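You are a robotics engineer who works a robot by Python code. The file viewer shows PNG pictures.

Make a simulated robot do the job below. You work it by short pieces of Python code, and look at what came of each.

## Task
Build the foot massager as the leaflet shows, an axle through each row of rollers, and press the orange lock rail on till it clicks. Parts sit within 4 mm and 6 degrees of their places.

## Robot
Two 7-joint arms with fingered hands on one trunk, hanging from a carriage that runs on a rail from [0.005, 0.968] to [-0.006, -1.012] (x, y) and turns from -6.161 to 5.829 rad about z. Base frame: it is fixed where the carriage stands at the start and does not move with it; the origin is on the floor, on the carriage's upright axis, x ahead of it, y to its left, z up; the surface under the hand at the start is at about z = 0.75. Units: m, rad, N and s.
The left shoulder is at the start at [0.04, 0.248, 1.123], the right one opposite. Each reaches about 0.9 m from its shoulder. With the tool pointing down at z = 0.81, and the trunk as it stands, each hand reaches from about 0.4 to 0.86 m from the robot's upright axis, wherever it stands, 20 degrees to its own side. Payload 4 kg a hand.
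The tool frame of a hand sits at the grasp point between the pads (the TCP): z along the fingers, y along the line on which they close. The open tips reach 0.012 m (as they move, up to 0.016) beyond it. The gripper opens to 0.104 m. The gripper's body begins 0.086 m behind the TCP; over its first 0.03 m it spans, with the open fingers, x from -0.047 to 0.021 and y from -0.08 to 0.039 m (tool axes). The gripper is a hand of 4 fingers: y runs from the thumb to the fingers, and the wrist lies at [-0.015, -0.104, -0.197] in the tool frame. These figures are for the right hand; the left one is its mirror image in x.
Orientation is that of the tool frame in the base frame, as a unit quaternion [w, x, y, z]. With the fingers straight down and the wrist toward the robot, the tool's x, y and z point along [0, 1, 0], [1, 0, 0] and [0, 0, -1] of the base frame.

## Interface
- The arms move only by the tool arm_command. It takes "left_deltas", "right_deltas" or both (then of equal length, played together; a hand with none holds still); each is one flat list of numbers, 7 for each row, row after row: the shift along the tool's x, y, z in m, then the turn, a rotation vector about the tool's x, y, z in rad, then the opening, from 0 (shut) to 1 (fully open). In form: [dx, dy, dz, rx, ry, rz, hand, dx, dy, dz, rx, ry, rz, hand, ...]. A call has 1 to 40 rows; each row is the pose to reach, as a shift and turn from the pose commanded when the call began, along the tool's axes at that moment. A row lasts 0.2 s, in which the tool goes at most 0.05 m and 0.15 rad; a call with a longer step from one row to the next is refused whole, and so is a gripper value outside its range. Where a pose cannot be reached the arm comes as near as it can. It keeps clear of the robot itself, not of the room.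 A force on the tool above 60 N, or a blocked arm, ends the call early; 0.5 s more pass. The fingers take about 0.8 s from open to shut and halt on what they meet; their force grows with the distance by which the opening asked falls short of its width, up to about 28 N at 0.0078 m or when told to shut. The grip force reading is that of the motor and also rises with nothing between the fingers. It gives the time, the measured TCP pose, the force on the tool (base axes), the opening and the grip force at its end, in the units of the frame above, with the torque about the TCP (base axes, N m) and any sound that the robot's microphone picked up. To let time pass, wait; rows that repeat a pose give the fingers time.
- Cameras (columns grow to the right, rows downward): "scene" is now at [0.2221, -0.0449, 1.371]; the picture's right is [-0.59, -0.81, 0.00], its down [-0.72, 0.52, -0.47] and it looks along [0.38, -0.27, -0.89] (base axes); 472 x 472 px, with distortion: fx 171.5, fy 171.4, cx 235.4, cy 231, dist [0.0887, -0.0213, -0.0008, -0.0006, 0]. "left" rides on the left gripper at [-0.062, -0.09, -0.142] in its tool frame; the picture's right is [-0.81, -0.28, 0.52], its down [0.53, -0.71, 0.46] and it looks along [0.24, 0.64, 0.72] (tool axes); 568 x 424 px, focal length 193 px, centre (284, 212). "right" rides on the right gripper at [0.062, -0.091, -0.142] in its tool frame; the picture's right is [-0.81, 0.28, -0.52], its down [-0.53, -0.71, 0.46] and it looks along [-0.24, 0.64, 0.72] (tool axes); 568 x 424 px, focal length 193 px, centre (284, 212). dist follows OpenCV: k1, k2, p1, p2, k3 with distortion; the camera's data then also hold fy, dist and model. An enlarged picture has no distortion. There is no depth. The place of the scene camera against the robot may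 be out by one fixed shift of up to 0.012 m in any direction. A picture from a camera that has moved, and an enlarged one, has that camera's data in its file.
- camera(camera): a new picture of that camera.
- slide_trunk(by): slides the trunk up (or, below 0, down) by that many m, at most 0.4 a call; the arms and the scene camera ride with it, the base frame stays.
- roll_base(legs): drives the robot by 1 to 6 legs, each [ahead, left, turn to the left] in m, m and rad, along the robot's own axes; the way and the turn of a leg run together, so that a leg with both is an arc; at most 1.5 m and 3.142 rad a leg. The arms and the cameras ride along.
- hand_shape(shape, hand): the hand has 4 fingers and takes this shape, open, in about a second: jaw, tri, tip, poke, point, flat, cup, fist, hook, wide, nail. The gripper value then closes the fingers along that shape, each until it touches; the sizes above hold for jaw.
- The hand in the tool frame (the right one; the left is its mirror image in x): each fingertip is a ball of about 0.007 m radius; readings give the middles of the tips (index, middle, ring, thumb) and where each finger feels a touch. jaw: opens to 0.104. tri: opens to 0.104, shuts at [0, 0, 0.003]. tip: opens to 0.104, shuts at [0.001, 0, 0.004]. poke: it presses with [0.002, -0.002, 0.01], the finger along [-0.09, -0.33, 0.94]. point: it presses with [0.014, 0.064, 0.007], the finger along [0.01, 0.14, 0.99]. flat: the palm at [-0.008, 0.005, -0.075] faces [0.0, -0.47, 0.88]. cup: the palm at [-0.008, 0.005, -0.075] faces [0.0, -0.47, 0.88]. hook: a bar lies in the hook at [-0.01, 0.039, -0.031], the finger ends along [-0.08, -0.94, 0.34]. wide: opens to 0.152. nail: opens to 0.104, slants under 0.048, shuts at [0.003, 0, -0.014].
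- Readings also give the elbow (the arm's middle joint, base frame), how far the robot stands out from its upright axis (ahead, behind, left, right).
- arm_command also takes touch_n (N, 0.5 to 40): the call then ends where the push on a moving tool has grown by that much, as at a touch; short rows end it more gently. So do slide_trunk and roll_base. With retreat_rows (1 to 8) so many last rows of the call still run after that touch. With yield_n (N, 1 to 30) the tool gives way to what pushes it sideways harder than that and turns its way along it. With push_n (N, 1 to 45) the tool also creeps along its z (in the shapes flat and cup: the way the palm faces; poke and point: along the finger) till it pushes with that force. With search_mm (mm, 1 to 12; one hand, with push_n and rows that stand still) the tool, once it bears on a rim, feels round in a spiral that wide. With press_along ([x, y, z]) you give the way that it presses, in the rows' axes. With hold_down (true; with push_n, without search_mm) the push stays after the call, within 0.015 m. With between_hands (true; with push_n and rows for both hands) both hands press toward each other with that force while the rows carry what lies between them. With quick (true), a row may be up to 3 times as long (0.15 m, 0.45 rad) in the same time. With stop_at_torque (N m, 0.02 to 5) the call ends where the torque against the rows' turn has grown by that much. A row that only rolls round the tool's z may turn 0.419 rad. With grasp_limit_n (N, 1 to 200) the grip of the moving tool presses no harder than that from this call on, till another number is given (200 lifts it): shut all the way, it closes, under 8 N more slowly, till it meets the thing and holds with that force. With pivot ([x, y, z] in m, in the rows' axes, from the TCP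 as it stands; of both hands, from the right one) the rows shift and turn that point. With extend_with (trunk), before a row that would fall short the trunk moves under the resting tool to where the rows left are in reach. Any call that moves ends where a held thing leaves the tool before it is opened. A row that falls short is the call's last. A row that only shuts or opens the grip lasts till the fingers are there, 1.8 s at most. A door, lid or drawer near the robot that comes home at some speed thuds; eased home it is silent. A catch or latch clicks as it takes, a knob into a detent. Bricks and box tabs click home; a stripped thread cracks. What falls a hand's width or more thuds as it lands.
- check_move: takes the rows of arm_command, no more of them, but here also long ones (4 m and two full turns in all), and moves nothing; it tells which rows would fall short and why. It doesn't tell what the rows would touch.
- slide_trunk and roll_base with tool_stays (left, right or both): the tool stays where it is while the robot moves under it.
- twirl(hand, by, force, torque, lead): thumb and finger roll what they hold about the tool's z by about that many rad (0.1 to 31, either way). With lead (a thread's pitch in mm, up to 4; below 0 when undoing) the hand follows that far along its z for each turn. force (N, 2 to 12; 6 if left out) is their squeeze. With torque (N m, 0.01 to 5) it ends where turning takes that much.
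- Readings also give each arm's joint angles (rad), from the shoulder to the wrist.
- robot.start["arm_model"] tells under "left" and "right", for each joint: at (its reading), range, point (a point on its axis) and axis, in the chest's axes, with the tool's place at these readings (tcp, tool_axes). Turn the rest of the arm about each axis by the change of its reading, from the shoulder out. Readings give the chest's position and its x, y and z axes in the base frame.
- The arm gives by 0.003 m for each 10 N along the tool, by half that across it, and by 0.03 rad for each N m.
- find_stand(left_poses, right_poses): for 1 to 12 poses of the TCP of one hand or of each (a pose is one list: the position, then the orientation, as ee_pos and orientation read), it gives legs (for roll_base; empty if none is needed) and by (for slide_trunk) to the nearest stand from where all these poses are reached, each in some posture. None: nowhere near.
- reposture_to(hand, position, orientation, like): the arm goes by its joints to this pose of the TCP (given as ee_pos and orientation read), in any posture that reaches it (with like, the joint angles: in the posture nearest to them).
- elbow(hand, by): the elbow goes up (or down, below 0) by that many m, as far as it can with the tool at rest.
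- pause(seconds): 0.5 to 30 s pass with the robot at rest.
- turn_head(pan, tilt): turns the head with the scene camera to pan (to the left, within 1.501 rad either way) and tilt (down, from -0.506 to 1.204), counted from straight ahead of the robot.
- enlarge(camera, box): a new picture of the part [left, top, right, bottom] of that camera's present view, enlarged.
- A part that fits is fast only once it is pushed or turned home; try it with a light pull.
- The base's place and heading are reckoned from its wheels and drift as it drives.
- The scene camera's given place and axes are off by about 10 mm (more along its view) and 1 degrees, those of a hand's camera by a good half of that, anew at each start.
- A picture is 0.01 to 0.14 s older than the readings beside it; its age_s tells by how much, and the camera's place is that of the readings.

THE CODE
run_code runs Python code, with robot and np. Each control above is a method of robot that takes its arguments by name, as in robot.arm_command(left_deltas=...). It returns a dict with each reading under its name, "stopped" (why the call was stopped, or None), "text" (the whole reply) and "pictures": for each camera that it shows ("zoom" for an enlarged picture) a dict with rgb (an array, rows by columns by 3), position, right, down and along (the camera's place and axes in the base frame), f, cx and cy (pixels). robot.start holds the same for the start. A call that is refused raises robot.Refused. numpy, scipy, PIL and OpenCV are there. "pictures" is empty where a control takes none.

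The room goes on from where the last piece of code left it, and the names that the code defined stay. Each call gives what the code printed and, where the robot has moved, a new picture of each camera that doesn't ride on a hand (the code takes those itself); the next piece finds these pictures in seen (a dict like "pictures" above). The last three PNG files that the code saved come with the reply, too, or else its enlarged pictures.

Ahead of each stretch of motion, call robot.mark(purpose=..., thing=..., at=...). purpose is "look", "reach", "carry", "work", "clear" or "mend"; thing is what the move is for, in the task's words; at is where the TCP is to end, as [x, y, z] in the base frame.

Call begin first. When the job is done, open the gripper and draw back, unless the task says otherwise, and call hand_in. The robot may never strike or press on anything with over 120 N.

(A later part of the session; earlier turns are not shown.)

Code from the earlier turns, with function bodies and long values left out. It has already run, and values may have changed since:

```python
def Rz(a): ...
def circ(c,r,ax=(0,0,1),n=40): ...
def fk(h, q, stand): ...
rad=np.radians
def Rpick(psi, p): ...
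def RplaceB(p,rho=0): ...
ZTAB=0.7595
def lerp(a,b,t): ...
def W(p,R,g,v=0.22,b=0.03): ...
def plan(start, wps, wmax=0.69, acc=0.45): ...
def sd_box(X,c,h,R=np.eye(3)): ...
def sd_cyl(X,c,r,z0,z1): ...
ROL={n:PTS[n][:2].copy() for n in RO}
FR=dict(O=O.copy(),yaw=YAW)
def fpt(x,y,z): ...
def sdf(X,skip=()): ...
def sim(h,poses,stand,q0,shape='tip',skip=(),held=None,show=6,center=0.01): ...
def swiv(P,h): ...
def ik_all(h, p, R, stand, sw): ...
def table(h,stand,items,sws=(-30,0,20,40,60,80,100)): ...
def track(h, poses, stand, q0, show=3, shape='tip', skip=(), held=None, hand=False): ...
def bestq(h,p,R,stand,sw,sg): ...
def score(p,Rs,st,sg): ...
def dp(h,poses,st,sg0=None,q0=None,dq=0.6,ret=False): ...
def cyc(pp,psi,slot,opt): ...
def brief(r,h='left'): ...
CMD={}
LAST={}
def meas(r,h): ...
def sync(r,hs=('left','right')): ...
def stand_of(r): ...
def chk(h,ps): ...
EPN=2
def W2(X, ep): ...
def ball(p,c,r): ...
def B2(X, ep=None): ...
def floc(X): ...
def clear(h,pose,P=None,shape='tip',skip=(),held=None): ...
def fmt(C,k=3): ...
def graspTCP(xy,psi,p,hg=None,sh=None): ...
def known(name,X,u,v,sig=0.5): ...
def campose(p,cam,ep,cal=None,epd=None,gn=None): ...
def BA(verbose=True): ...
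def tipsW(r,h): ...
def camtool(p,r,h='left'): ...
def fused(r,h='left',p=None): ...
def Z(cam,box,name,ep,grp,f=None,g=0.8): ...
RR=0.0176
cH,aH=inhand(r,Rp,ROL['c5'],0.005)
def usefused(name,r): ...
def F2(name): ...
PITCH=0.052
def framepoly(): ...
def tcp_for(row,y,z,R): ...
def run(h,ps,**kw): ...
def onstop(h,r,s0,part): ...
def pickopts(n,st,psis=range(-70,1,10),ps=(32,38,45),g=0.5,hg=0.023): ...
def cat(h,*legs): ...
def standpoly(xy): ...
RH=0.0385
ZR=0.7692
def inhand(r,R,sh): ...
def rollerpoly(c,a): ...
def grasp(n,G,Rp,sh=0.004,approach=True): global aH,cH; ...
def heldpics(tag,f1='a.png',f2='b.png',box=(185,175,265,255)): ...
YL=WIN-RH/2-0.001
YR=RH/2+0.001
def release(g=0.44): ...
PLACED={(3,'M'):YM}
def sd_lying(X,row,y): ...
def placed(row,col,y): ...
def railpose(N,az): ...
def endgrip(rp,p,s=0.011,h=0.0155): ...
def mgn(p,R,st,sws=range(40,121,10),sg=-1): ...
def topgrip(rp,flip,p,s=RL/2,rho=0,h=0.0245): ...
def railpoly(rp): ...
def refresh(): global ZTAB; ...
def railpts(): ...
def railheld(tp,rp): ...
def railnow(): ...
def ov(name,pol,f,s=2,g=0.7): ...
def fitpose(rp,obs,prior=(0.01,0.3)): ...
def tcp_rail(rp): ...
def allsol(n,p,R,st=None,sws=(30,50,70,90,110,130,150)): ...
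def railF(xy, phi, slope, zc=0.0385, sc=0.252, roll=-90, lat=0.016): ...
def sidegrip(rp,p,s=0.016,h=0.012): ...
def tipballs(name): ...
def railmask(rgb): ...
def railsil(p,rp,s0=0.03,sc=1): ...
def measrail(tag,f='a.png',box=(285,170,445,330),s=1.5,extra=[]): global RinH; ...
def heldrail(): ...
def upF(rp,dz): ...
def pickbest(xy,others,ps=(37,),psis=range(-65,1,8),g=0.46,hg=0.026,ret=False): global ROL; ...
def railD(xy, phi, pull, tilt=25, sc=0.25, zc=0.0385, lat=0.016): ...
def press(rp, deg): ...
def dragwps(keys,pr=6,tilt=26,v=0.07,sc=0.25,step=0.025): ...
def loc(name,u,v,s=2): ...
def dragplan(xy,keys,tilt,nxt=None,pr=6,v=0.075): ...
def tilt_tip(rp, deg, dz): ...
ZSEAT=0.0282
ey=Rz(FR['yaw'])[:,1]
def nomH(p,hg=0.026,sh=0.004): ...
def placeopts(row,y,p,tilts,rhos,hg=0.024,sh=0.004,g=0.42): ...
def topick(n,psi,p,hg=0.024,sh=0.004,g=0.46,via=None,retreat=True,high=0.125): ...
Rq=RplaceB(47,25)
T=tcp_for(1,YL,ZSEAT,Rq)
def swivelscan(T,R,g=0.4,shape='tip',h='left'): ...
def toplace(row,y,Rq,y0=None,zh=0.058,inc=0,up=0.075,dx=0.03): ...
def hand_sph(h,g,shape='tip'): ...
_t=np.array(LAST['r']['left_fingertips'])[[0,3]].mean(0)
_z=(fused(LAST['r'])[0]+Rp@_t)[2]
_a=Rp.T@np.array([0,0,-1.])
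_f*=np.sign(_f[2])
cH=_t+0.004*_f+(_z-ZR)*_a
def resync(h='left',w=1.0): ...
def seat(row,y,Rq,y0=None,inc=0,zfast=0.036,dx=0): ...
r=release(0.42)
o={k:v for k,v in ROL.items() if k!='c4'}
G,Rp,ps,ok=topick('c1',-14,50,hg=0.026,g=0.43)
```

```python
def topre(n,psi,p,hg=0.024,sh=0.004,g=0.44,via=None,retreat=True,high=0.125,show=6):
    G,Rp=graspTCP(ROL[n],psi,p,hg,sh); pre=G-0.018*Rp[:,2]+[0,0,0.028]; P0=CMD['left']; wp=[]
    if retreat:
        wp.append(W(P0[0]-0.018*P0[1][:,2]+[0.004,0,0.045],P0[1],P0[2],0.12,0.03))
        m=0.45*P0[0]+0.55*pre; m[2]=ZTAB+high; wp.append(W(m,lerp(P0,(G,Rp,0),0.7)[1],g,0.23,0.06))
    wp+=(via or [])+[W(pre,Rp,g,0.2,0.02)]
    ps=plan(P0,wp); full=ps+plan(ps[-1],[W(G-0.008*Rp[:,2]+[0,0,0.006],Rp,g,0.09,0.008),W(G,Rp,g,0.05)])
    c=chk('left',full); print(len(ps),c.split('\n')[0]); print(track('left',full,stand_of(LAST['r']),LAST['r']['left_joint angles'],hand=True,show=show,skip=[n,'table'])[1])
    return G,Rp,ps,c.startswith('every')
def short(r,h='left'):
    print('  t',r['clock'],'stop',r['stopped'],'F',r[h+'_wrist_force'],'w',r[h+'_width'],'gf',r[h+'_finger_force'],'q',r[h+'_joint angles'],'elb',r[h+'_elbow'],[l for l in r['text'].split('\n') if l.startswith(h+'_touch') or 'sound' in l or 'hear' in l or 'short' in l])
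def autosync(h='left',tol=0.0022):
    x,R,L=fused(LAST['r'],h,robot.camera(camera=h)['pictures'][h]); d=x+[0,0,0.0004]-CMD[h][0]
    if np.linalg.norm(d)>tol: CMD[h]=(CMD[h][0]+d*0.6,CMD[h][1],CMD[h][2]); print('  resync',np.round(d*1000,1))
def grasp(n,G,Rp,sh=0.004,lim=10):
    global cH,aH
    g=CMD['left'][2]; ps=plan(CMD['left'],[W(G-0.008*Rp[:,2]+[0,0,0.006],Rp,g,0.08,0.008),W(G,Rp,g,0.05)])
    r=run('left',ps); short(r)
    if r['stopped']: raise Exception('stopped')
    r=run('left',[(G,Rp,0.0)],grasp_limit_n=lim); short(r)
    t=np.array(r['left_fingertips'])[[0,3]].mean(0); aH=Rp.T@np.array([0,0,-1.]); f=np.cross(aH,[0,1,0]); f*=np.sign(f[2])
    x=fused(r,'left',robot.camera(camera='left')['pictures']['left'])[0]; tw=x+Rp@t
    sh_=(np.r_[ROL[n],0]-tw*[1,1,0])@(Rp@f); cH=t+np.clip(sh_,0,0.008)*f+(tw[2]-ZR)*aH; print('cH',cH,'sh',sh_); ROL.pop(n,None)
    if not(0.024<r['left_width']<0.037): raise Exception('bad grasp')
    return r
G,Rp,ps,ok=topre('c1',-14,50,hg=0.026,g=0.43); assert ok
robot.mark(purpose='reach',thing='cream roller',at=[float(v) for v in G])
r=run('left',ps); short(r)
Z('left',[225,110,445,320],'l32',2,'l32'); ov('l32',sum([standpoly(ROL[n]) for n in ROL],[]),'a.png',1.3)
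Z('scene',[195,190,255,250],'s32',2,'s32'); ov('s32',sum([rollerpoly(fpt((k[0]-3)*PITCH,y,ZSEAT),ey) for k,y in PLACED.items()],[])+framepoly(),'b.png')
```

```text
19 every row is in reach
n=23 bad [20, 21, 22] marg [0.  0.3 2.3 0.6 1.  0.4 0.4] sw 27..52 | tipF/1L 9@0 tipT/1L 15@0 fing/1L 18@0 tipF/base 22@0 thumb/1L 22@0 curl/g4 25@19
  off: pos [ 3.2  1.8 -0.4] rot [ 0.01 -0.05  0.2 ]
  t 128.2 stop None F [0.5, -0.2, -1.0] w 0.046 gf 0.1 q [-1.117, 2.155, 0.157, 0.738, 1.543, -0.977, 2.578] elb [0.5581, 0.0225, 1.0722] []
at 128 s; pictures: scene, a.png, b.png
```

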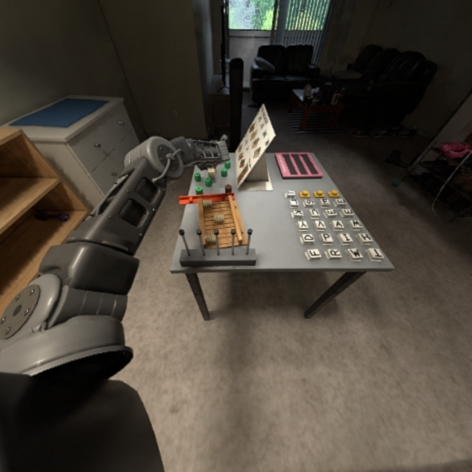

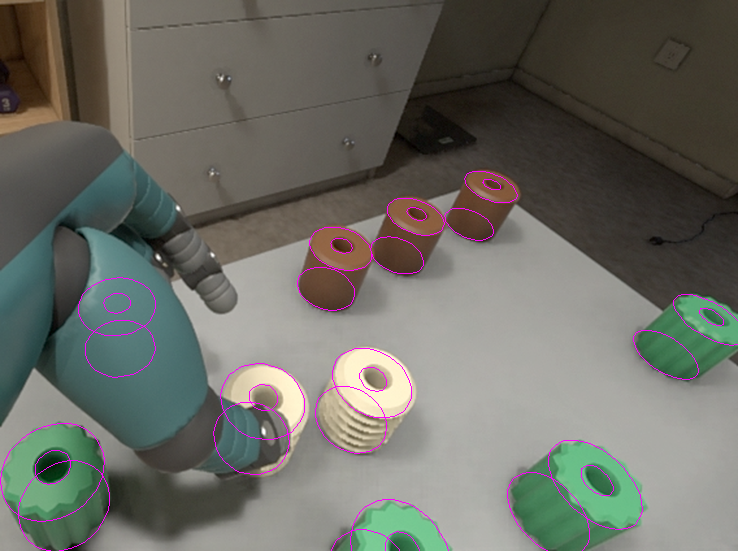

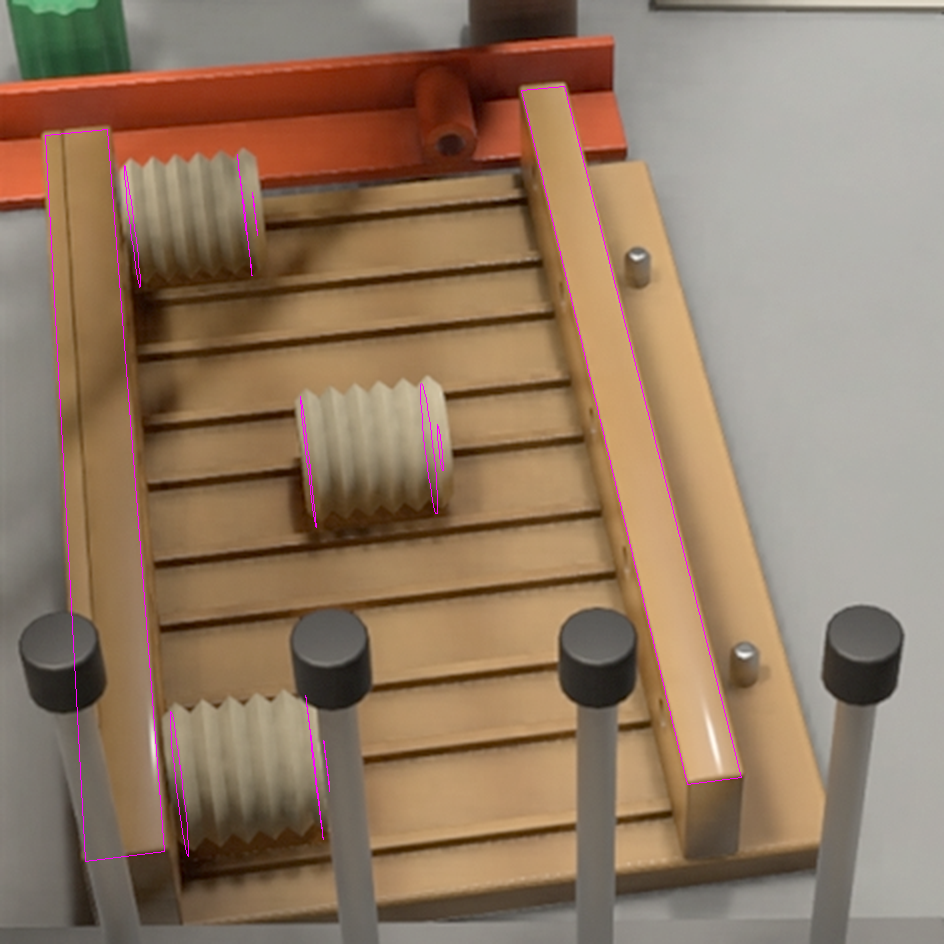

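```python
autosync()
r=grasp('c1',G,Rp)
Rq=RplaceB(36); INC=14
def toplace(row,y,Rq,y0=None,zh=0.058,up=0.075,dx=0.03,inc=0,show=6):
    H=tcp_for(row,(y if y0 is None else y0)+RR*np.sin(rad(inc)),zh+0.0165*np.sin(rad(abs(inc))),Rq); P0=CMD['left']
    ps=plan(P0,[W(P0[0]+[-0.012,0,up],P0[1],0,0.15,0.035),W(H+[dx,0,0.05],Rq,0,0.23,0.045),W(H,Rq,0,0.11)])
    c=chk('left',ps); print(len(ps),c.split('\n')[0]); print(track('left',ps,stand_of(LAST['r']),LAST['r']['left_joint angles'],hand=True,show=show,held=(np.array([cH]),0.022),skip=['table'])[1])
    return ps,c.startswith('every')
ps,ok=toplace(5,YR,Rq,YR+0.003,inc=INC); assert ok
robot.mark(purpose='carry',thing='cream roller',at=[float(v) for v in tcp_for(5,YR,ZSEAT,Rq)])
r=run('left',ps); short(r); heldpics('33')
```

```text
resync [ 2.8  1.7 -0.2]
  off: pos [-7.5  4.4 28. ] rot [-0.06 -0.08  0.04]
  t 129.1 stop None F [-0.1, -0.4, -0.6] w 0.046 gf 0.1 q [-1.161, 2.222, 0.009, 0.71, 1.724, -0.901, 2.574] elb [0.556, 0.0057, 1.0652] ['left hand out of reach, approached as far as the arm can: row 2 (row 2: joint 1 at its end (1 is at the shoulder); short by 0.011 m and 0.0 rad)']
  off: pos [-7.6  4.4 27.9] rot [0.02 0.06 0.19]
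  t 131.6 stop None F [0.7, 0.3, 1.0] w 0.0 gf 9.7 q [-1.161, 2.222, 0.009, 0.71, 1.723, -0.902, 2.574] elb [0.556, 0.0057, 1.0652] []
cH [ 0.0163 -0.0012  0.0366] sh 0.010831306271667807
Traceback (most recent call last):
  File "code84", line 3, in <module>
    r=grasp('c1',G,Rp)
  File "code83", line 25, in grasp
    if not(0.024<r['left_width']<0.037): raise Exception('bad grasp')
                                         ^^^^^^^^^^^^^^^^^^^^^^^^^^^^
Exception: bad grasp
at 132 s; pictures: scene
```

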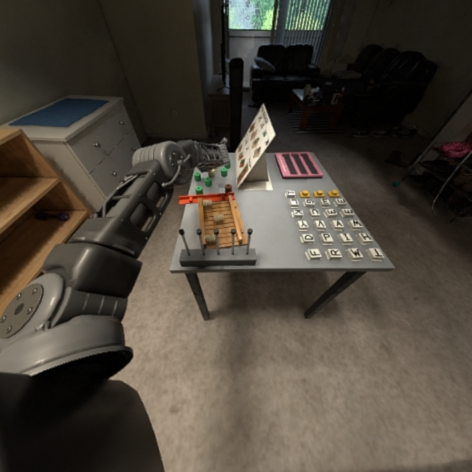

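```python
ROL['c1']=np.array([1.038,-0.0558]); resync(); print(CMD['left'][0])
Z('left',[225,110,445,320],'l34',2,'l34'); ov('l34',sum([standpoly(ROL[n]) for n in ROL],[]),'a.png',1.3)
ST=stand_of(LAST['r']); print(ST)
for z in (ST[2],ST[2]-0.04):
  for sw in range(0,70,10):
    for q in ik_all('left',G,Rp,(ST[0],ST[1],z),rad(sw)):
        if q[5]<0: print(round(z,3),sw,np.round(q,2))
ps=plan(CMD['left'],[W(CMD['left'][0]+[0,0,0.001],Rp,0.43,0.003,0),W(G,Rp,0.43,0.05)]); print(chk('left',ps))
```

```text
[ 1.0251 -0.0499  0.8081]
(-0.0004, np.float64(-1.131166644695016), 1.0181)
1.018 50 [ 1.66  1.06 -2.35  0.56  1.24 -1.04  2.51]
1.018 60 [ 1.58  1.09 -2.12  0.56  1.08 -1.08  2.49]
0.978 50 [ 1.83  1.07 -2.49  0.62  1.26 -1.08  2.49]
0.978 60 [ 1.75  1.11 -2.25  0.62  1.1  -1.12  2.47]
left hand would fall short: row 3, 4, 5 (row 3: joint 1 at its end (1 is at the shoulder); short by 0.01 m and 0.0 rad; another posture of the arm reaches the last pose; with extend_with the robot looks for a place from which the rows are in reach)
left fingertips at the last pose, as now bent (base frame): [[1.036, -0.052, 0.777], [0.994, -0.05, 0.81], [0.976, -0.049, 0.806], [1.032, -0.062, 0.777]]
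at 132 s; pictures: scene, a.png
```

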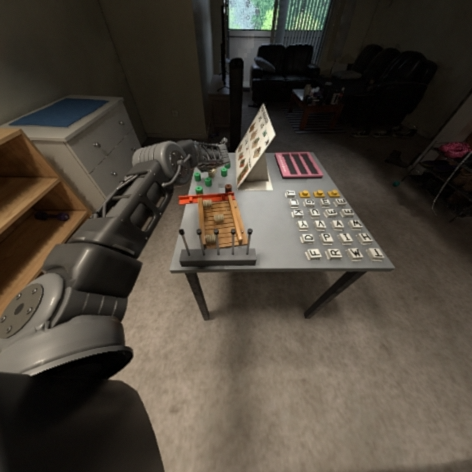

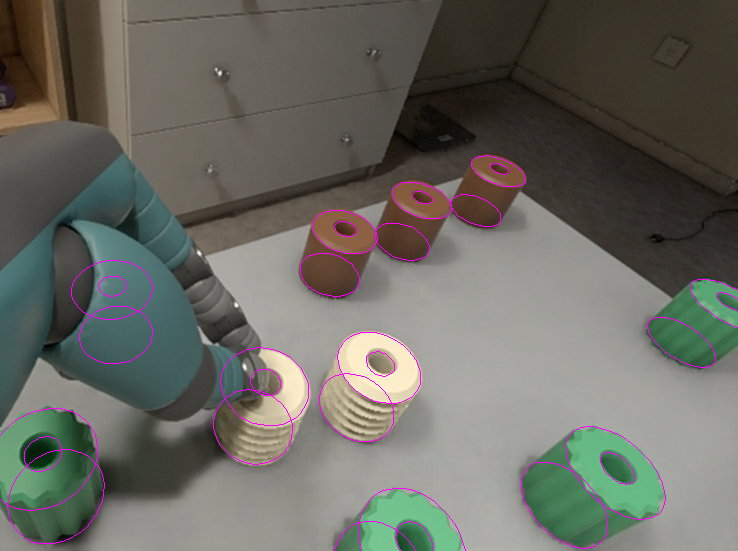

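```python
for z in (0.97,0.95,0.93,0.91):
  for sw in range(10,70,10):
    for q in ik_all('left',G,Rp,(ST[0],ST[1],z),rad(sw)):
        if q[5]<0 and q[1]>1.57: print(round(z,3),sw,np.round(q,2),fmt({k:v for k,v in clear('left',(G,Rp,0.4),fk('left',q,(ST[0],ST[1],z))[2]).items() if k[0] in('fore','elbow','upper')},2))
P0=CMD['left']
for back,upz,psi in [(0.06,0.04,-25),(0.1,0.05,-30),(0.14,0.05,-35)]:
    ps=plan(P0,[W(P0[0]+[-back,0.02,upz],Rpick(psi,52),0.43,0.2,0.02),W(G-0.018*Rp[:,2]+[0,0,0.028],Rp,0.43,0.2,0.02),W(G,Rp,0.43,0.06)]); print(back,len(ps),chk('left',ps).split('\n')[0])
```

```text
0.95 10 [-1.13  2.29 -0.16  0.65  1.96 -0.89  2.45] upper/ax1 31 elbow/ax1 53
0.95 20 [-1.12  2.24 -0.    0.65  1.78 -0.94  2.47] upper/ax1 31 elbow/ax1 53
0.95 30 [-1.13  2.18  0.17  0.65  1.61 -0.99  2.48] upper/ax1 30 elbow/ax1 52
0.93 10 [-1.08  2.31 -0.19  0.66  1.98 -0.91  2.42] upper/ax1 20 elbow/ax1 44
0.93 20 [-1.07  2.25 -0.04  0.66  1.8  -0.96  2.44] upper/ax1 20 elbow/ax1 44
0.93 30 [-1.07  2.19  0.13  0.66  1.63 -1.01  2.45] upper/ax1 20 elbow/ax1 44
0.93 40 [-1.1   2.13  0.31  0.66  1.46 -1.06  2.45] upper/ax1 19 elbow/ax1 44
0.93 50 [-1.14  2.08  0.52  0.66  1.3  -1.12  2.44] upper/ax1 18 elbow/ax1 43
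0.91 10 [-1.04  2.32 -0.22  0.65  2.   -0.92  2.39] upper/ax1 8 elbow/ax1 34
0.91 20 [-1.02  2.26 -0.07  0.65  1.82 -0.97  2.41] upper/ax1 9 elbow/ax1 35
0.91 30 [-1.03  2.2   0.1   0.65  1.65 -1.03  2.42] upper/ax1 10 elbow/ax1 35
0.91 40 [-1.04  2.14  0.28  0.65  1.48 -1.08  2.42] upper/ax1 10 elbow/ax1 36
0.91 50 [-1.09  2.09  0.48  0.65  1.32 -1.13  2.41] upper/ax1 10 elbow/ax1 36
0.06 7 left hand would fall short: row 5, 6, 7 (row 5: joint 1 at its end (1 is at the shoulder); short by 0.004 m and 0.0 rad; another posture of the arm reaches the last pose; with extend_with the robot looks for a place from which the rows are in reach)
0.1 9 every row is in reach
0.14 11 every row is in reach
at 132 s; pictures: scene
```

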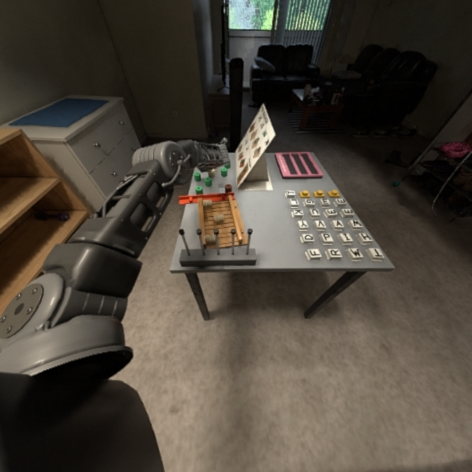

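```python
def bad(r): return bool(r['stopped']) or 'out of reach' in r['text'] or 'falls short' in r['text'] or 'fell short' in r['text']
def close(n,G,Rp,lim=10):
    global cH,aH
    r=run('left',[(G,Rp,0.0)],grasp_limit_n=lim); short(r)
    t=np.array(r['left_fingertips'])[[0,3]].mean(0); aH=Rp.T@np.array([0,0,-1.]); f=np.cross(aH,[0,1,0]); f*=np.sign(f[2])
    x=fused(r,'left',robot.camera(camera='left')['pictures']['left'])[0]; tw=x+Rp@t
    sh_=(np.r_[ROL[n],0]-tw*[1,1,0])@(Rp@f); cH=t+np.clip(sh_,0,0.008)*f+(tw[2]-ZR)*aH; print('cH',cH,'sh',sh_)
    if not(0.024<r['left_width']<0.037): raise Exception('bad grasp')
    ROL.pop(n,None); return r
def mk(p,t,at): robot.mark(purpose=p,thing=t,at=[float(x) for x in at])
P0=CMD['left']; ps=plan(P0,[W(P0[0]+[-0.1,0.02,0.05],Rpick(-30,52),0.43,0.2,0.02),W(G-0.018*Rp[:,2]+[0,0,0.028],Rp,0.43,0.2,0.02),W(G-0.008*Rp[:,2]+[0,0,0.006],Rp,0.43,0.09,0.008),W(G,Rp,0.43,0.05)])
c=chk('left',ps); print(len(ps),c)
if c.startswith('every'):
    mk('mend','cream roller',G)
    r=run('left',ps); short(r); print(bad(r))
    Z('left',[265,190,385,300],'lc1',EPN,'lc1'); ov('lc1',standpoly(ROL['c1'])+tipballs('lc1'),'a.png',1.2)
```

```text
9 every row is in reach
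left fingertips at the last pose, as now bent (base frame): [[1.036, -0.052, 0.777], [0.994, -0.05, 0.81], [0.976, -0.049, 0.806], [1.032, -0.062, 0.777]]
  off: pos [ 0.2 -0.9  0.4] rot [ 0.22 -0.07  0.27]
  t 135.7 stop None F [0.2, 0.3, -0.6] w 0.0439 gf 0.1 q [0.976, 0.986, -0.452, 0.546, 0.037, -1.236, 2.224] elb [0.5548, 0.0236, 0.9349] []
False
at 136 s; pictures: scene, a.png
```

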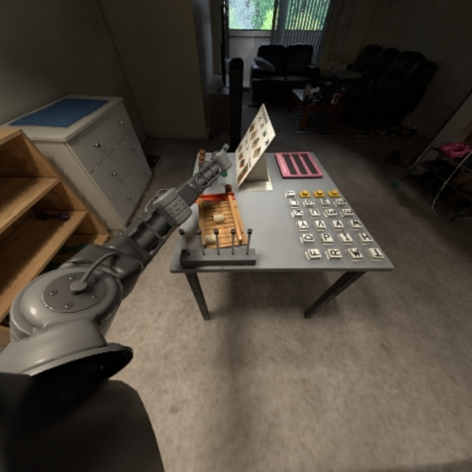

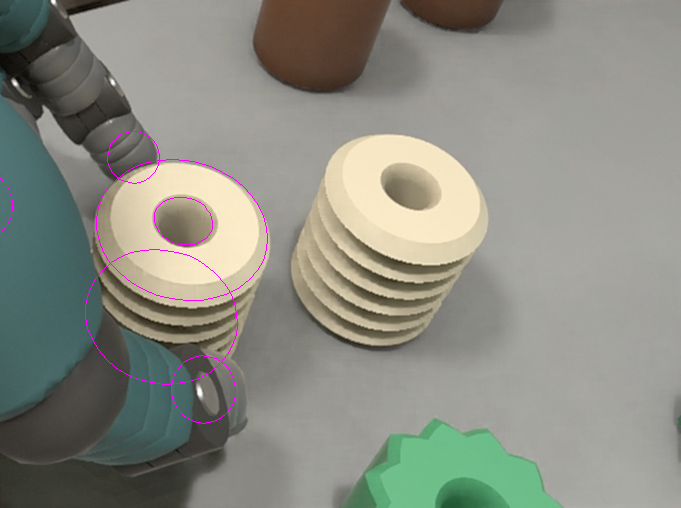

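```python
r=close('c1',G,Rp)
Rq=RplaceB(36); ps,ok=toplace(5,YR+RR*np.sin(rad(14)),Rq,y0=YR+0.003+RR*np.sin(rad(14)),zh=0.062,inc=14)
print(ok)
if ok:
    mk('carry','cream roller',tcp_for(5,YR,ZSEAT,Rq))
    r=run('left',ps); short(r); print(bad(r)); heldpics('5R')
```

```text
off: pos [ 0.1 -1.3  0.4] rot [ 0.22 -0.07  0.27]
  t 137.2 stop None F [-0.1, -0.1, 0.0] w 0.0297 gf 9.8 q [0.974, 0.986, -0.452, 0.548, 0.037, -1.236, 2.225] elb [0.5548, 0.0236, 0.9349] ['left_touch: [[-0.0014, 0.0158, 0.0039], -, -, [-0.0009, -0.019, 0.0037]]']
cH [ 0.0028 -0.0022  0.0123] sh 0.002575986219773995
18 every row is in reach
(array([ 0.9114,  1.0505, -0.4695,  1.2517,  0.158 , -2.0067,  0.8101]), 'n=18 bad [14, 15, 16, 17] marg [2.  1.4 2.1 0.6 2.7 0.  0.8] sw 123..127 | upper/ax1 6@0 curl/g5 13@0 held/c4 14@0 elbow/ax1 18@0 curl/g4 31@0 held/g3 32@0 cam/leaflet 33@7')
True
  off: pos [ 0.1 -0.2 -1.6] rot [ 0.03 -0.17  0.17]
  t 141.4 stop None F [-0.4, 0.4, 0.4] w 0.0297 gf 10.4 q [1.175, 1.22, -1.133, 1.417, 0.618, -1.998, 1.021] elb [0.5653, 0.0761, 0.9788] ['left_touch: [[-0.0011, 0.0156, 0.0037], -, -, [-0.0012, -0.0189, 0.0042]]']
False
roller at [0.1041 0.0273 0.0604]
at 141 s; pictures: scene, a.png, b.png
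```

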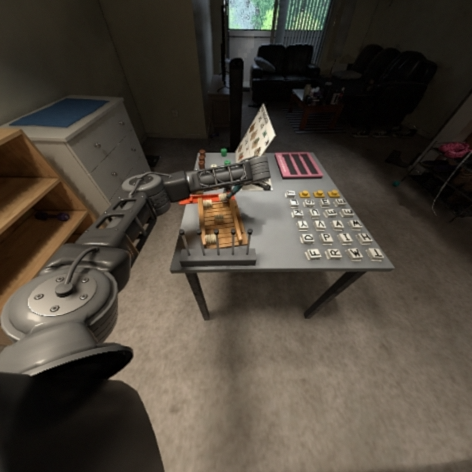

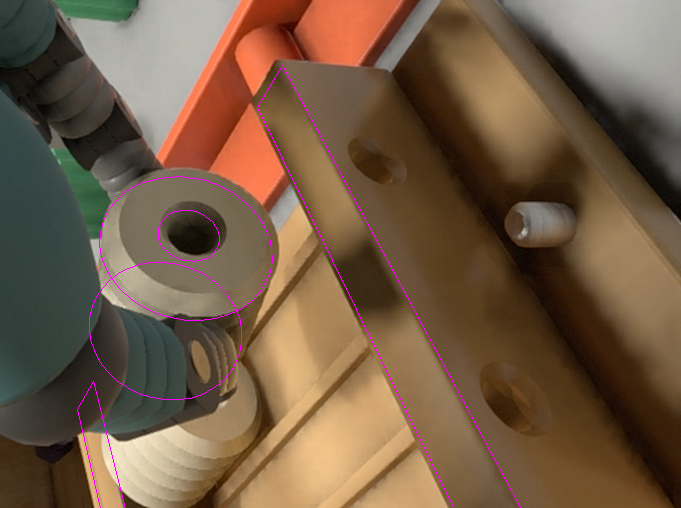

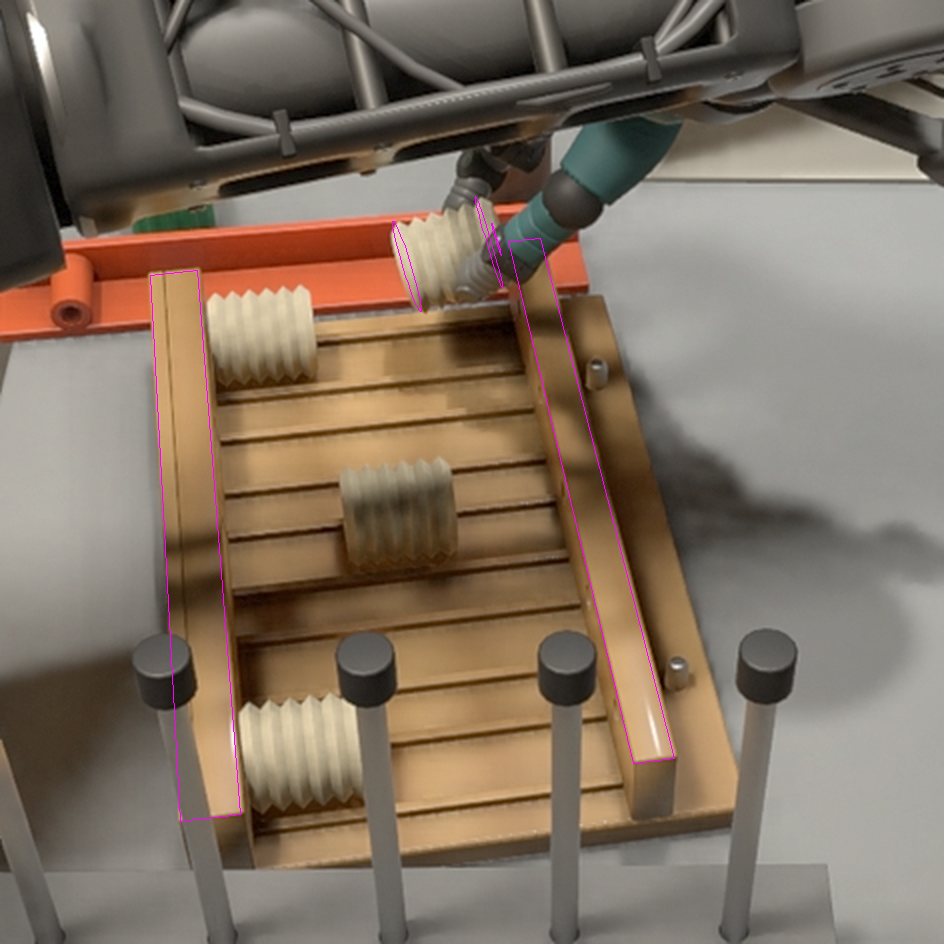

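```python
def seat(row,y,Rq,y0=None,inc=0,zfast=0.036,dx=0):
    dy=RR*np.sin(rad(inc)); dz=0.0165*np.sin(rad(abs(inc))); ex_=Rz(FR['yaw'])[:,0]*dx
    T1=tcp_for(row,(y if y0 is None else y0)+dy,zfast+dz,Rq)+ex_; T2=tcp_for(row,y+dy,0.0245+dz,Rq)+ex_
    ps=plan(CMD['left'],[W(T1,Rq,0,0.04,0.002),W(T2,Rq,0,0.01)])
    c=chk('left',ps)
    if not c.startswith('every'): print(c); raise Exception('no reach')
    print(fmt(clear('left',(T2+[0,0,0.004],Rq,0.29)),5))
    r=run('left',ps,touch_n=2); x,R,L=fused(r); c=floc(x+R@cH); print('seat',c,r['left_wrist_force'],r['stopped'] and r['stopped'][:30],'q',r['left_joint angles'],[l for l in r['text'].split('\n') if l.startswith('left_touch')])
    if c[2]>0.032+dz: raise Exception('sits high')
    return r
r=seat(5,YR,Rq,y0=YR+0.002,inc=14); heldpics('5Rs')
```

```text
fing/wallR 3 thumb/wallR 3 tipT/wallR 10 tipF/wallR 10 tipF/rail 23
  off: pos [-0.5  1.9 25.6] rot [ 0.02 -0.3   0.04]
seat [0.1038 0.0264 0.0541] [-0.1, -0.1, -0.2] stopped in row 2 (left hand):  q [1.161, 1.216, -1.131, 1.412, 0.618, -1.99, 1.03] ['left_touch: [[-0.0007, 0.0156, 0.0039], -, -, [-0.0021, -0.0176, 0.0036]]']
Traceback (most recent call last):
  File "code94", line 11, in <module>
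    r=seat(5,YR,Rq,y0=YR+0.002,inc=14); heldpics('5Rs')
  File "code94", line 9, in seat
    if c[2]>0.032+dz: raise Exception('sits high')
                      ^^^^^^^^^^^^^^^^^^^^^^^^^^^^
Exception: sits high
at 143 s; pictures: scene
```

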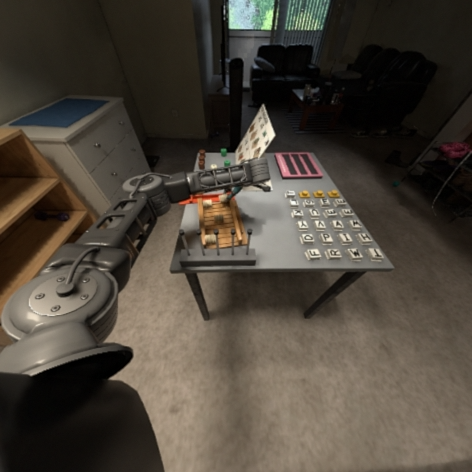

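```python
r=LAST['r']; print(r['stopped']); brief(r); heldpics('5Rs'); print(CMD['left'][0], fused(r)[0])
```

```text
stopped in row 2 (left hand): the force on the tool changed by as much as was asked; the commanded pose now lies on the row's line, as far along as the tool got
stopped stopped in row 2 (left hand): the force on the tool changed by as much as was asked; the commanded pose now lies on the row's line, as far along as the tool got | clock 142.6 base [0.002, 0.001, -1.131] chest [0.0009, 0.0002, 1.0185]
left [0.7788, -0.1377, 0.8146] [-0.232, 0.622, 0.72, 0.204] F [-0.1, -0.1, -0.2] T [0.0, 0.04, 0.0] w 0.0301 gf 10.1 q [1.161, 1.216, -1.131, 1.412, 0.618, -1.99, 1.03] elb [0.5664, 0.0754, 0.972]
  > left_touch: [[-0.0007, 0.0156, 0.0039], -, -, [-0.0021, -0.0176, 0.0036]]
  > left joints allow a turn about the tool's z of: [2.269, -0.175]
  > stopped in row 2 (left hand): the force on the tool changed by as much as was asked; the commanded pose now lies on the row's line, as far along as the tool got
roller at [0.1038 0.0264 0.0541]
[ 0.7792 -0.1364  0.8139] [ 0.7791 -0.1371  0.8139]
at 143 s; pictures: a.png, b.png
```

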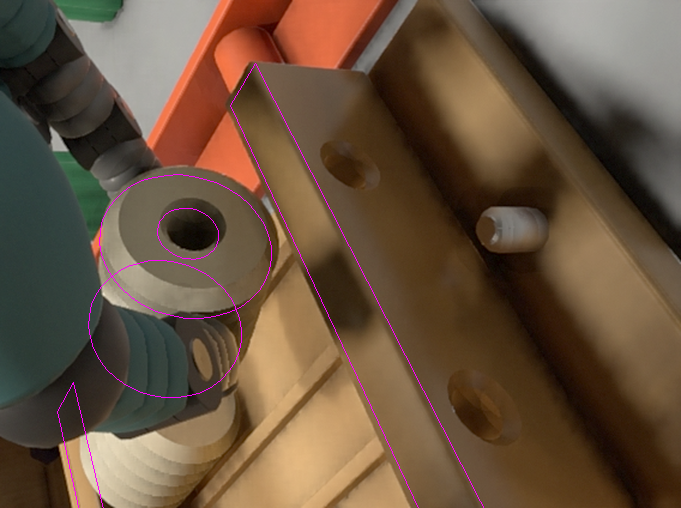

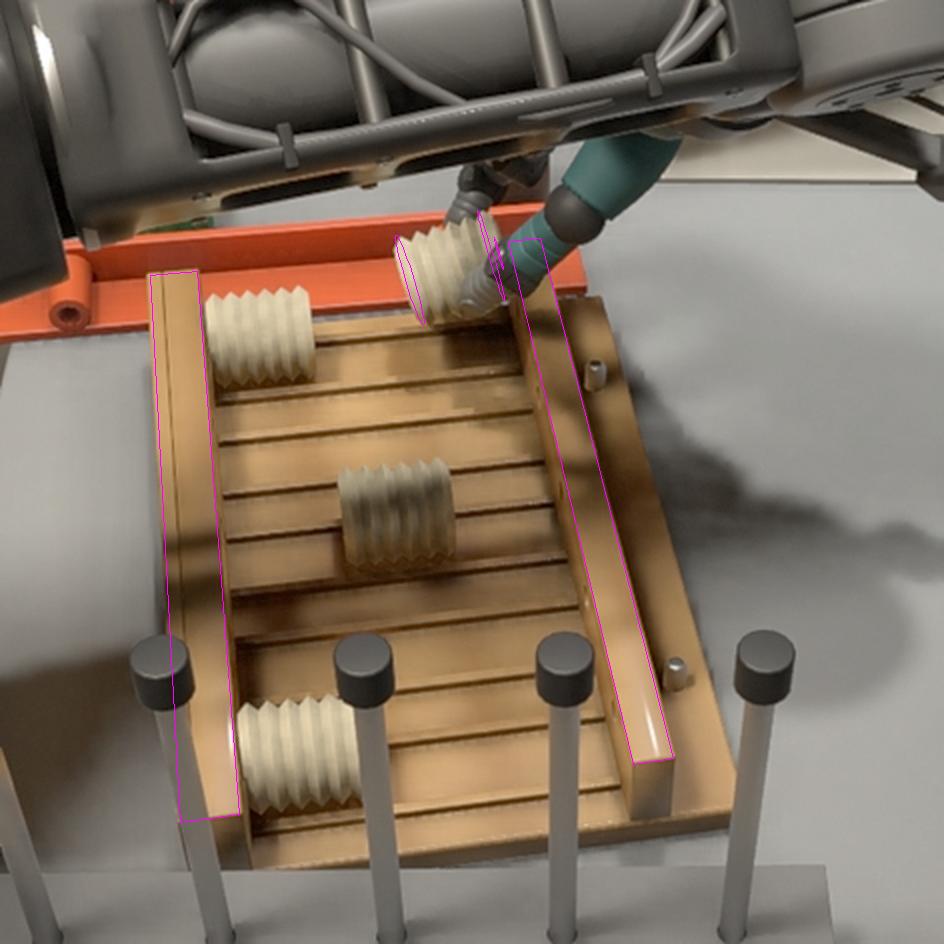

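```python
dy=RR*np.sin(rad(14)); dz=0.0165*np.sin(rad(14))
ps=plan(CMD['left'],[W(tcp_for(5,YR+0.004+dy,0.051,Rq),Rq,0,0.02,0.002),W(tcp_for(5,YR+0.003+dy,0.036+dz,Rq),Rq,0,0.025,0.002),W(tcp_for(5,YR+0.0005+dy,0.0245+dz,Rq),Rq,0,0.01)])
print(chk('left',ps).split('\n')[0])
r=run('left',ps,touch_n=2.5); x,R,L=fused(r); print('seat',floc(x+R@cH)); short(r); heldpics('5Rs')
```

```text
every row is in reach
  off: pos [ 0.3 -1.  -0. ] rot [ 0.12 -0.24  0.14]
seat [0.1042 0.024  0.0285]
  t 144.7 stop None F [0.7, 0.2, 1.2] w 0.0301 gf 10.7 q [1.119, 1.199, -1.136, 1.391, 0.618, -1.953, 1.065] elb [0.5655, 0.0699, 0.9682] ['left_touch: [[-0.0007, 0.0161, 0.0052], -, -, [-0.002, -0.0178, 0.0035]]']
roller at [0.1042 0.024  0.0285]
at 145 s; pictures: scene, a.png, b.png
```

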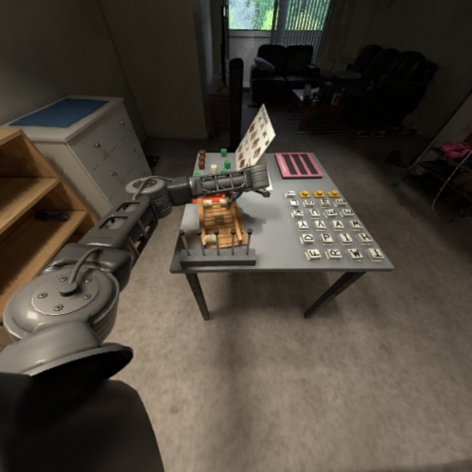

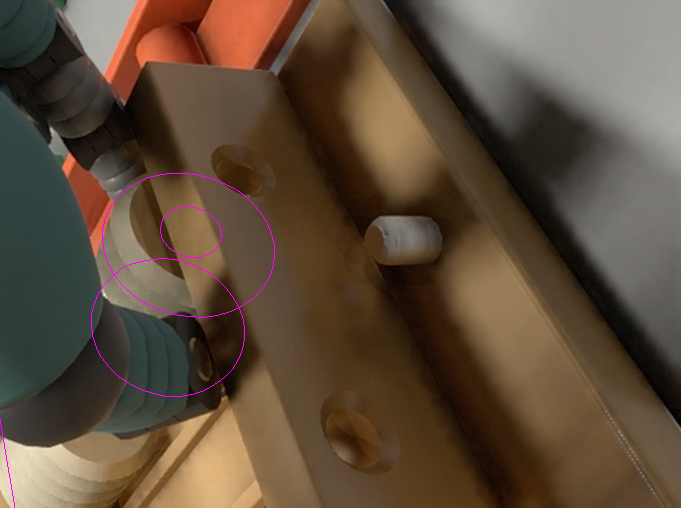

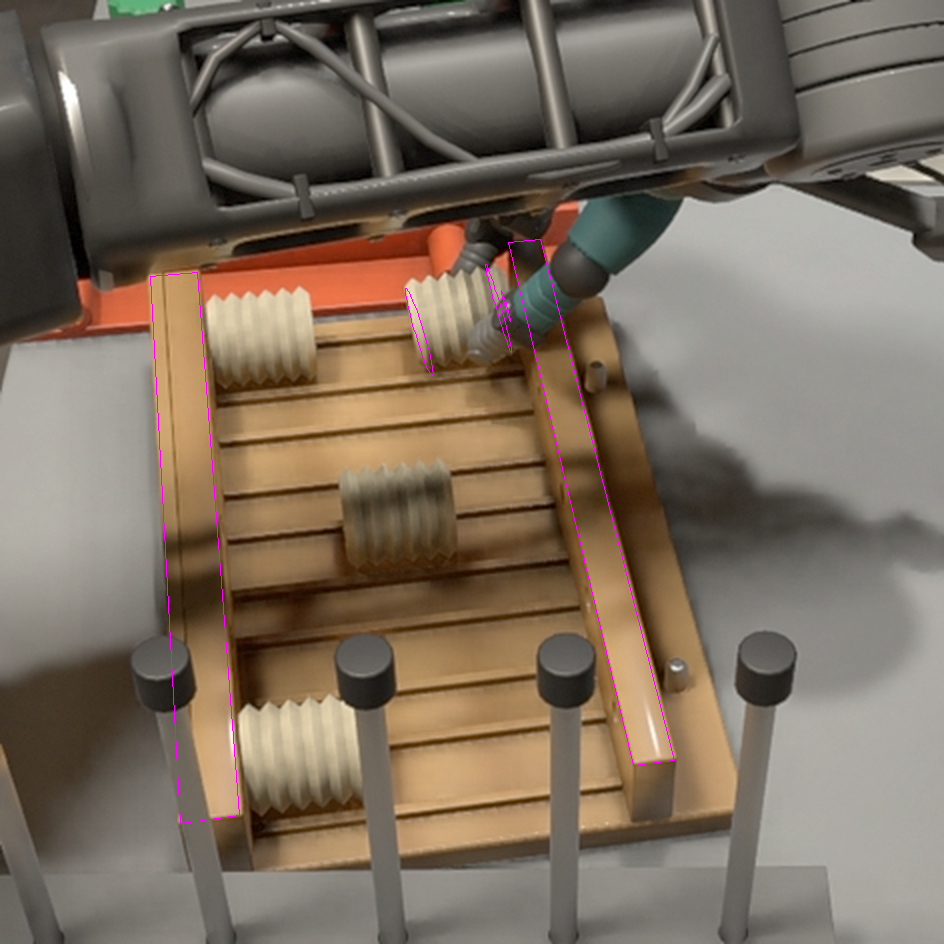

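```python
EY=Rz(FR['yaw'])[:,1]; EX=Rz(FR['yaw'])[:,0]
def seatpoly(row,y): return [circ(fpt((row-3)*PITCH,y+s*(RH/2-0.003),ZSEAT),RR,EY) for s in (-1,1)]
Z('scene',[200,190,245,215],'s5',EPN,'s5'); ov('s5',seatpoly(5,YR)+seatpoly(5,YL)+framepoly(),'a.png',2)
```

```text
at 145 s; pictures: a.png
```

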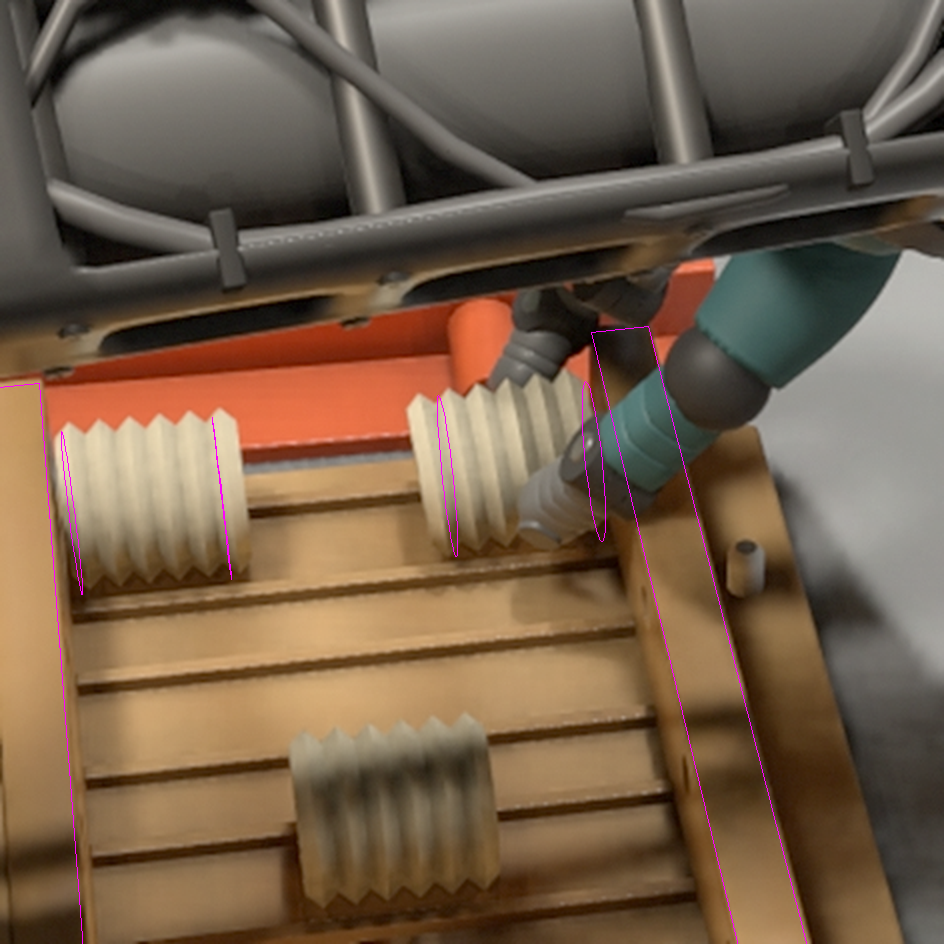

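```python
P0=CMD['left']; T=P0[0]-EY*0.003+[0,0,0.001]
r=run('left',[(P0[0]*0.5+T*0.5,P0[1],0),(T,P0[1],0)],touch_n=2); short(r)
r=release(0.42); short(r)
Z('scene',[200,190,245,215],'s5',EPN,'s5'); ov('s5',seatpoly(5,YR)+seatpoly(5,YL)+framepoly(),'a.png',2)
```

```text
off: pos [-0.1  0.4  0.5] rot [ 0.12 -0.24  0.14]
  t 146.1 stop stopped in row 2 (left hand): the force on the tool changed by as much as was asked; the commanded pose now lies on the row's line, as far along as the tool got F [0.1, 2.1, 0.0] w 0.03 gf 10.1 q [1.124, 1.192, -1.136, 1.384, 0.614, -1.955, 1.061] elb [0.5646, 0.0661, 0.9667] ['left_touch: [[-0.001, 0.0155, 0.0039], -, -, [-0.0011, -0.0185, 0.0042]]']
  off: pos [0.2 0.3 0.5] rot [ 0.02 -0.3   0.04]
  t 147.2 stop None F [0.1, -0.3, -0.2] w 0.0455 gf 0.0 q [1.122, 1.194, -1.134, 1.384, 0.614, -1.953, 1.061] elb [0.5659, 0.0702, 0.9672] ['left_touch: [-, -, -, [-0.0071, -0.0357, -0.0108]]']
at 147 s; pictures: scene, a.png
```

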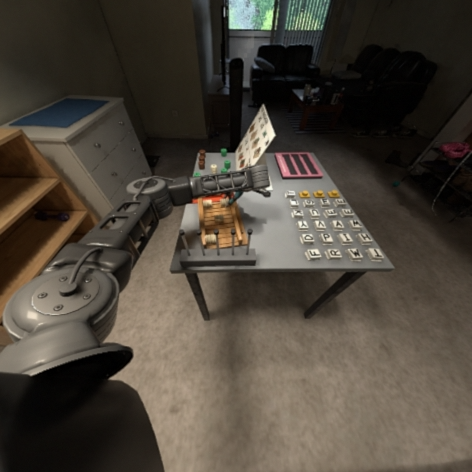

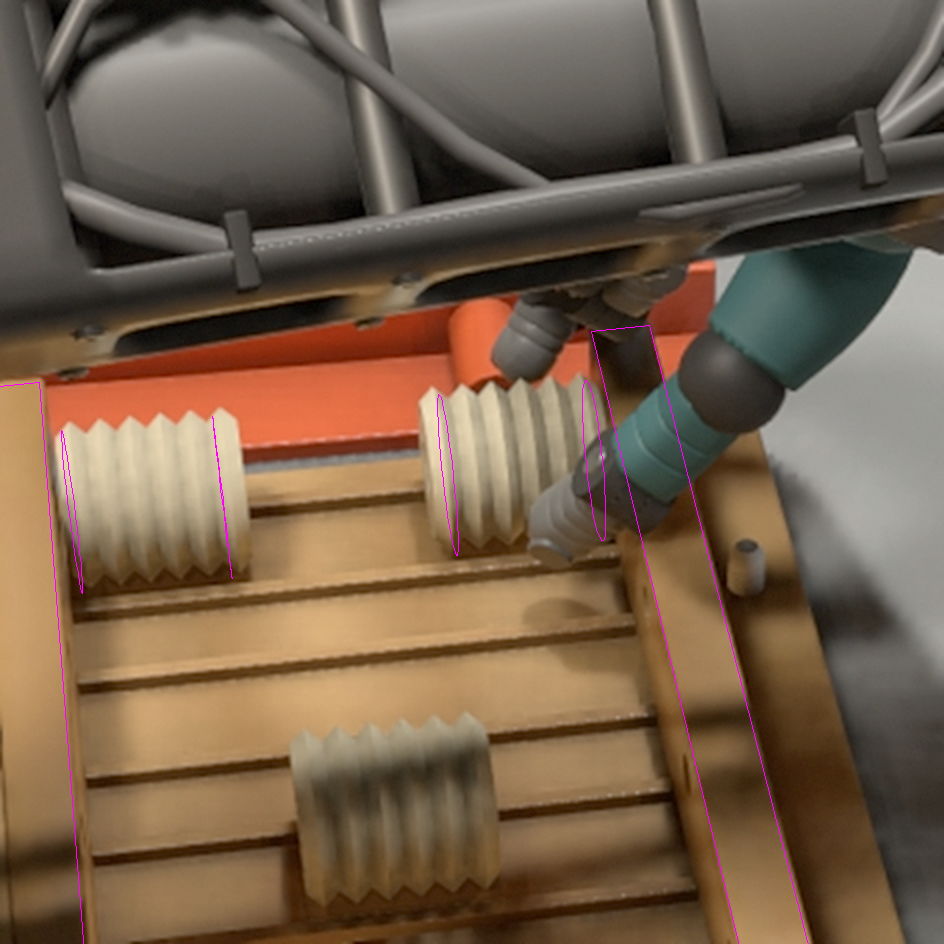

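```python
placed(5,'R',0.022); autosync()
oth={k:v for k,v in ROL.items() if k!='c4'}
for hg in (0.017,0.02,0.023):
    for p in (38,41,44):
        print(hg,p,pickbest(ROL['c4'],oth,ps=(p,),psis=range(-60,1,6),g=0.44,hg=hg))
for hg in (0.018,):
    placeopts(1,YR+0.001,41,(29,35,41),(12,16,20,24),hg=hg,sh=0.003,g=0.40)
```

```text
0.017 38 (np.float64(0.003315744289435516), -30, 38, 'knuck/g4 3 palm/g4 5')
0.017 41 (np.float64(0.004765456939316088), -36, 41, 'palm/g4 5 knuck/g4 8')
0.017 44 (-1, None, None, '')
0.02 38 (np.float64(0.003588174436792815), -30, 38, 'knuck/g4 4 palm/g4 7')
0.02 41 (np.float64(0.007150429897033558), -36, 41, 'palm/g4 7 knuck/g4 8')
0.02 44 (-1, None, None, '')
0.023 38 (np.float64(0.0048331651412752905), -36, 38, 'palm/g4 5 knuck/g4 7')
0.023 41 (np.float64(0.009647324158755844), -36, 41, 'palm/g4 10 knuck/g4 10')
0.023 44 (-1, None, None, '')
1 y 0.021 p 41 tilt 29 rho 12 mg -1.00 sw 0 fing/wallR 5 thumb/wallR 13 tipF/base 14 flange/ax5 17 tipT/wallR 18
1 y 0.021 p 41 tilt 29 rho 16 mg 0.37 sw 60 fing/wallR 3 tipF/base 12 thumb/wallR 14 tipT/wallR 18 curl/wallR 18
1 y 0.021 p 41 tilt 29 rho 20 mg 0.40 sw 60 fing/wallR 1 tipF/base 10 thumb/wallR 15 curl/wallR 16 tipT/wallR 18
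1 y 0.021 p 41 tilt 29 rho 24 mg 0.42 sw 60 fing/wallR -1 tipF/base 8 curl/wallR 14 tipF/table 16 thumb/wallR 16
1 y 0.021 p 41 tilt 35 rho 12 mg -1.00 sw 0 fing/wallR -0 thumb/wallR 9 tipF/base 13 curl/wallR 15 tipT/wallR 16
1 y 0.021 p 41 tilt 35 rho 16 mg 0.31 sw 50 fing/wallR -3 thumb/wallR 10 tipF/base 11 curl/wallR 13 tipT/wallR 16
1 y 0.021 p 41 tilt 35 rho 20 mg 0.32 sw 50 fing/wallR -5 tipF/base 9 curl/wallR 10 thumb/wallR 11 tipT/wallR 16
1 y 0.021 p 41 tilt 35 rho 24 mg 0.34 sw 60 fing/wallR -6 tipF/base 7 curl/wallR 8 thumb/wallR 12 fing/base 14
1 y 0.021 p 41 tilt 41 rho 12 mg 0.28 sw 50 fing/wallR -5 thumb/wallR 4 curl/wallR 9 tipF/base 11 tipT/wallR 13
1 y 0.021 p 41 tilt 41 rho 16 mg 0.29 sw 50 fing/wallR -8 thumb/wallR 6 curl/wallR 7 tipF/base 9 tipT/wallR 13
1 y 0.021 p 41 tilt 41 rho 20 mg 0.30 sw 50 fing/wallR -10 curl/wallR 5 thumb/wallR 7 tipF/base 7 tipT/wallR 13
1 y 0.021 p 41 tilt 41 rho 24 mg 0.31 sw 50 fing/wallR -10 curl/wallR 2 tipF/base 5 thumb/wallR 8 fing/base 11
at 147 s; pictures: none, as the robot has not moved
```

```python
placeopts(1,YR+0.001,41,(23,26),(14,16,18),hg=0.019,sh=0.003,g=0.40)
G,Rp,ps,ok=topick('c4',-38,41,hg=0.019,sh=0.003,g=0.44,high=0.135)
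print(G,ok)
```

```text
1 y 0.021 p 41 tilt 23 rho 14 mg 0.44 sw 60 fing/wallR 9 tipF/base 15 thumb/wallR 17 tipT/wallR 19 tipF/wallR 20
1 y 0.021 p 41 tilt 23 rho 16 mg 0.45 sw 60 fing/wallR 8 tipF/base 14 thumb/wallR 18 tipT/wallR 20 tipF/wallR 20
1 y 0.021 p 41 tilt 23 rho 18 mg 0.47 sw 60 fing/wallR 7 tipF/base 13 thumb/wallR 18 tipF/wallR 20 tipT/wallR 20
1 y 0.021 p 41 tilt 26 rho 14 mg 0.40 sw 60 fing/wallR 6 tipF/base 14 thumb/wallR 15 tipT/wallR 18 tipF/wallR 19
1 y 0.021 p 41 tilt 26 rho 16 mg 0.41 sw 60 fing/wallR 5 tipF/base 13 thumb/wallR 16 tipT/wallR 18 tipF/wallR 19
1 y 0.021 p 41 tilt 26 rho 18 mg 0.43 sw 60 fing/wallR 4 tipF/base 12 thumb/wallR 16 tipT/wallR 18 tipF/wallR 19
18 every row is in reach
(array([ 0.9783,  1.058 , -0.6146,  0.385 ,  0.3595, -0.6265,  1.9647]), 'n=18 bad [] marg [1.6 1.1 1.3 0.4 2.1 0.  0.9] sw 96..116 | palm/g4 5@17 tipT/wallR 9@0 tipF/wallR 9@0 knuck/g4 10@17 tipT/5R 10@0 thumb/wallR 13@0 thumb/g3 13@17')
[ 1.0826 -0.0664  0.7725] True
at 147 s; pictures: scene
```

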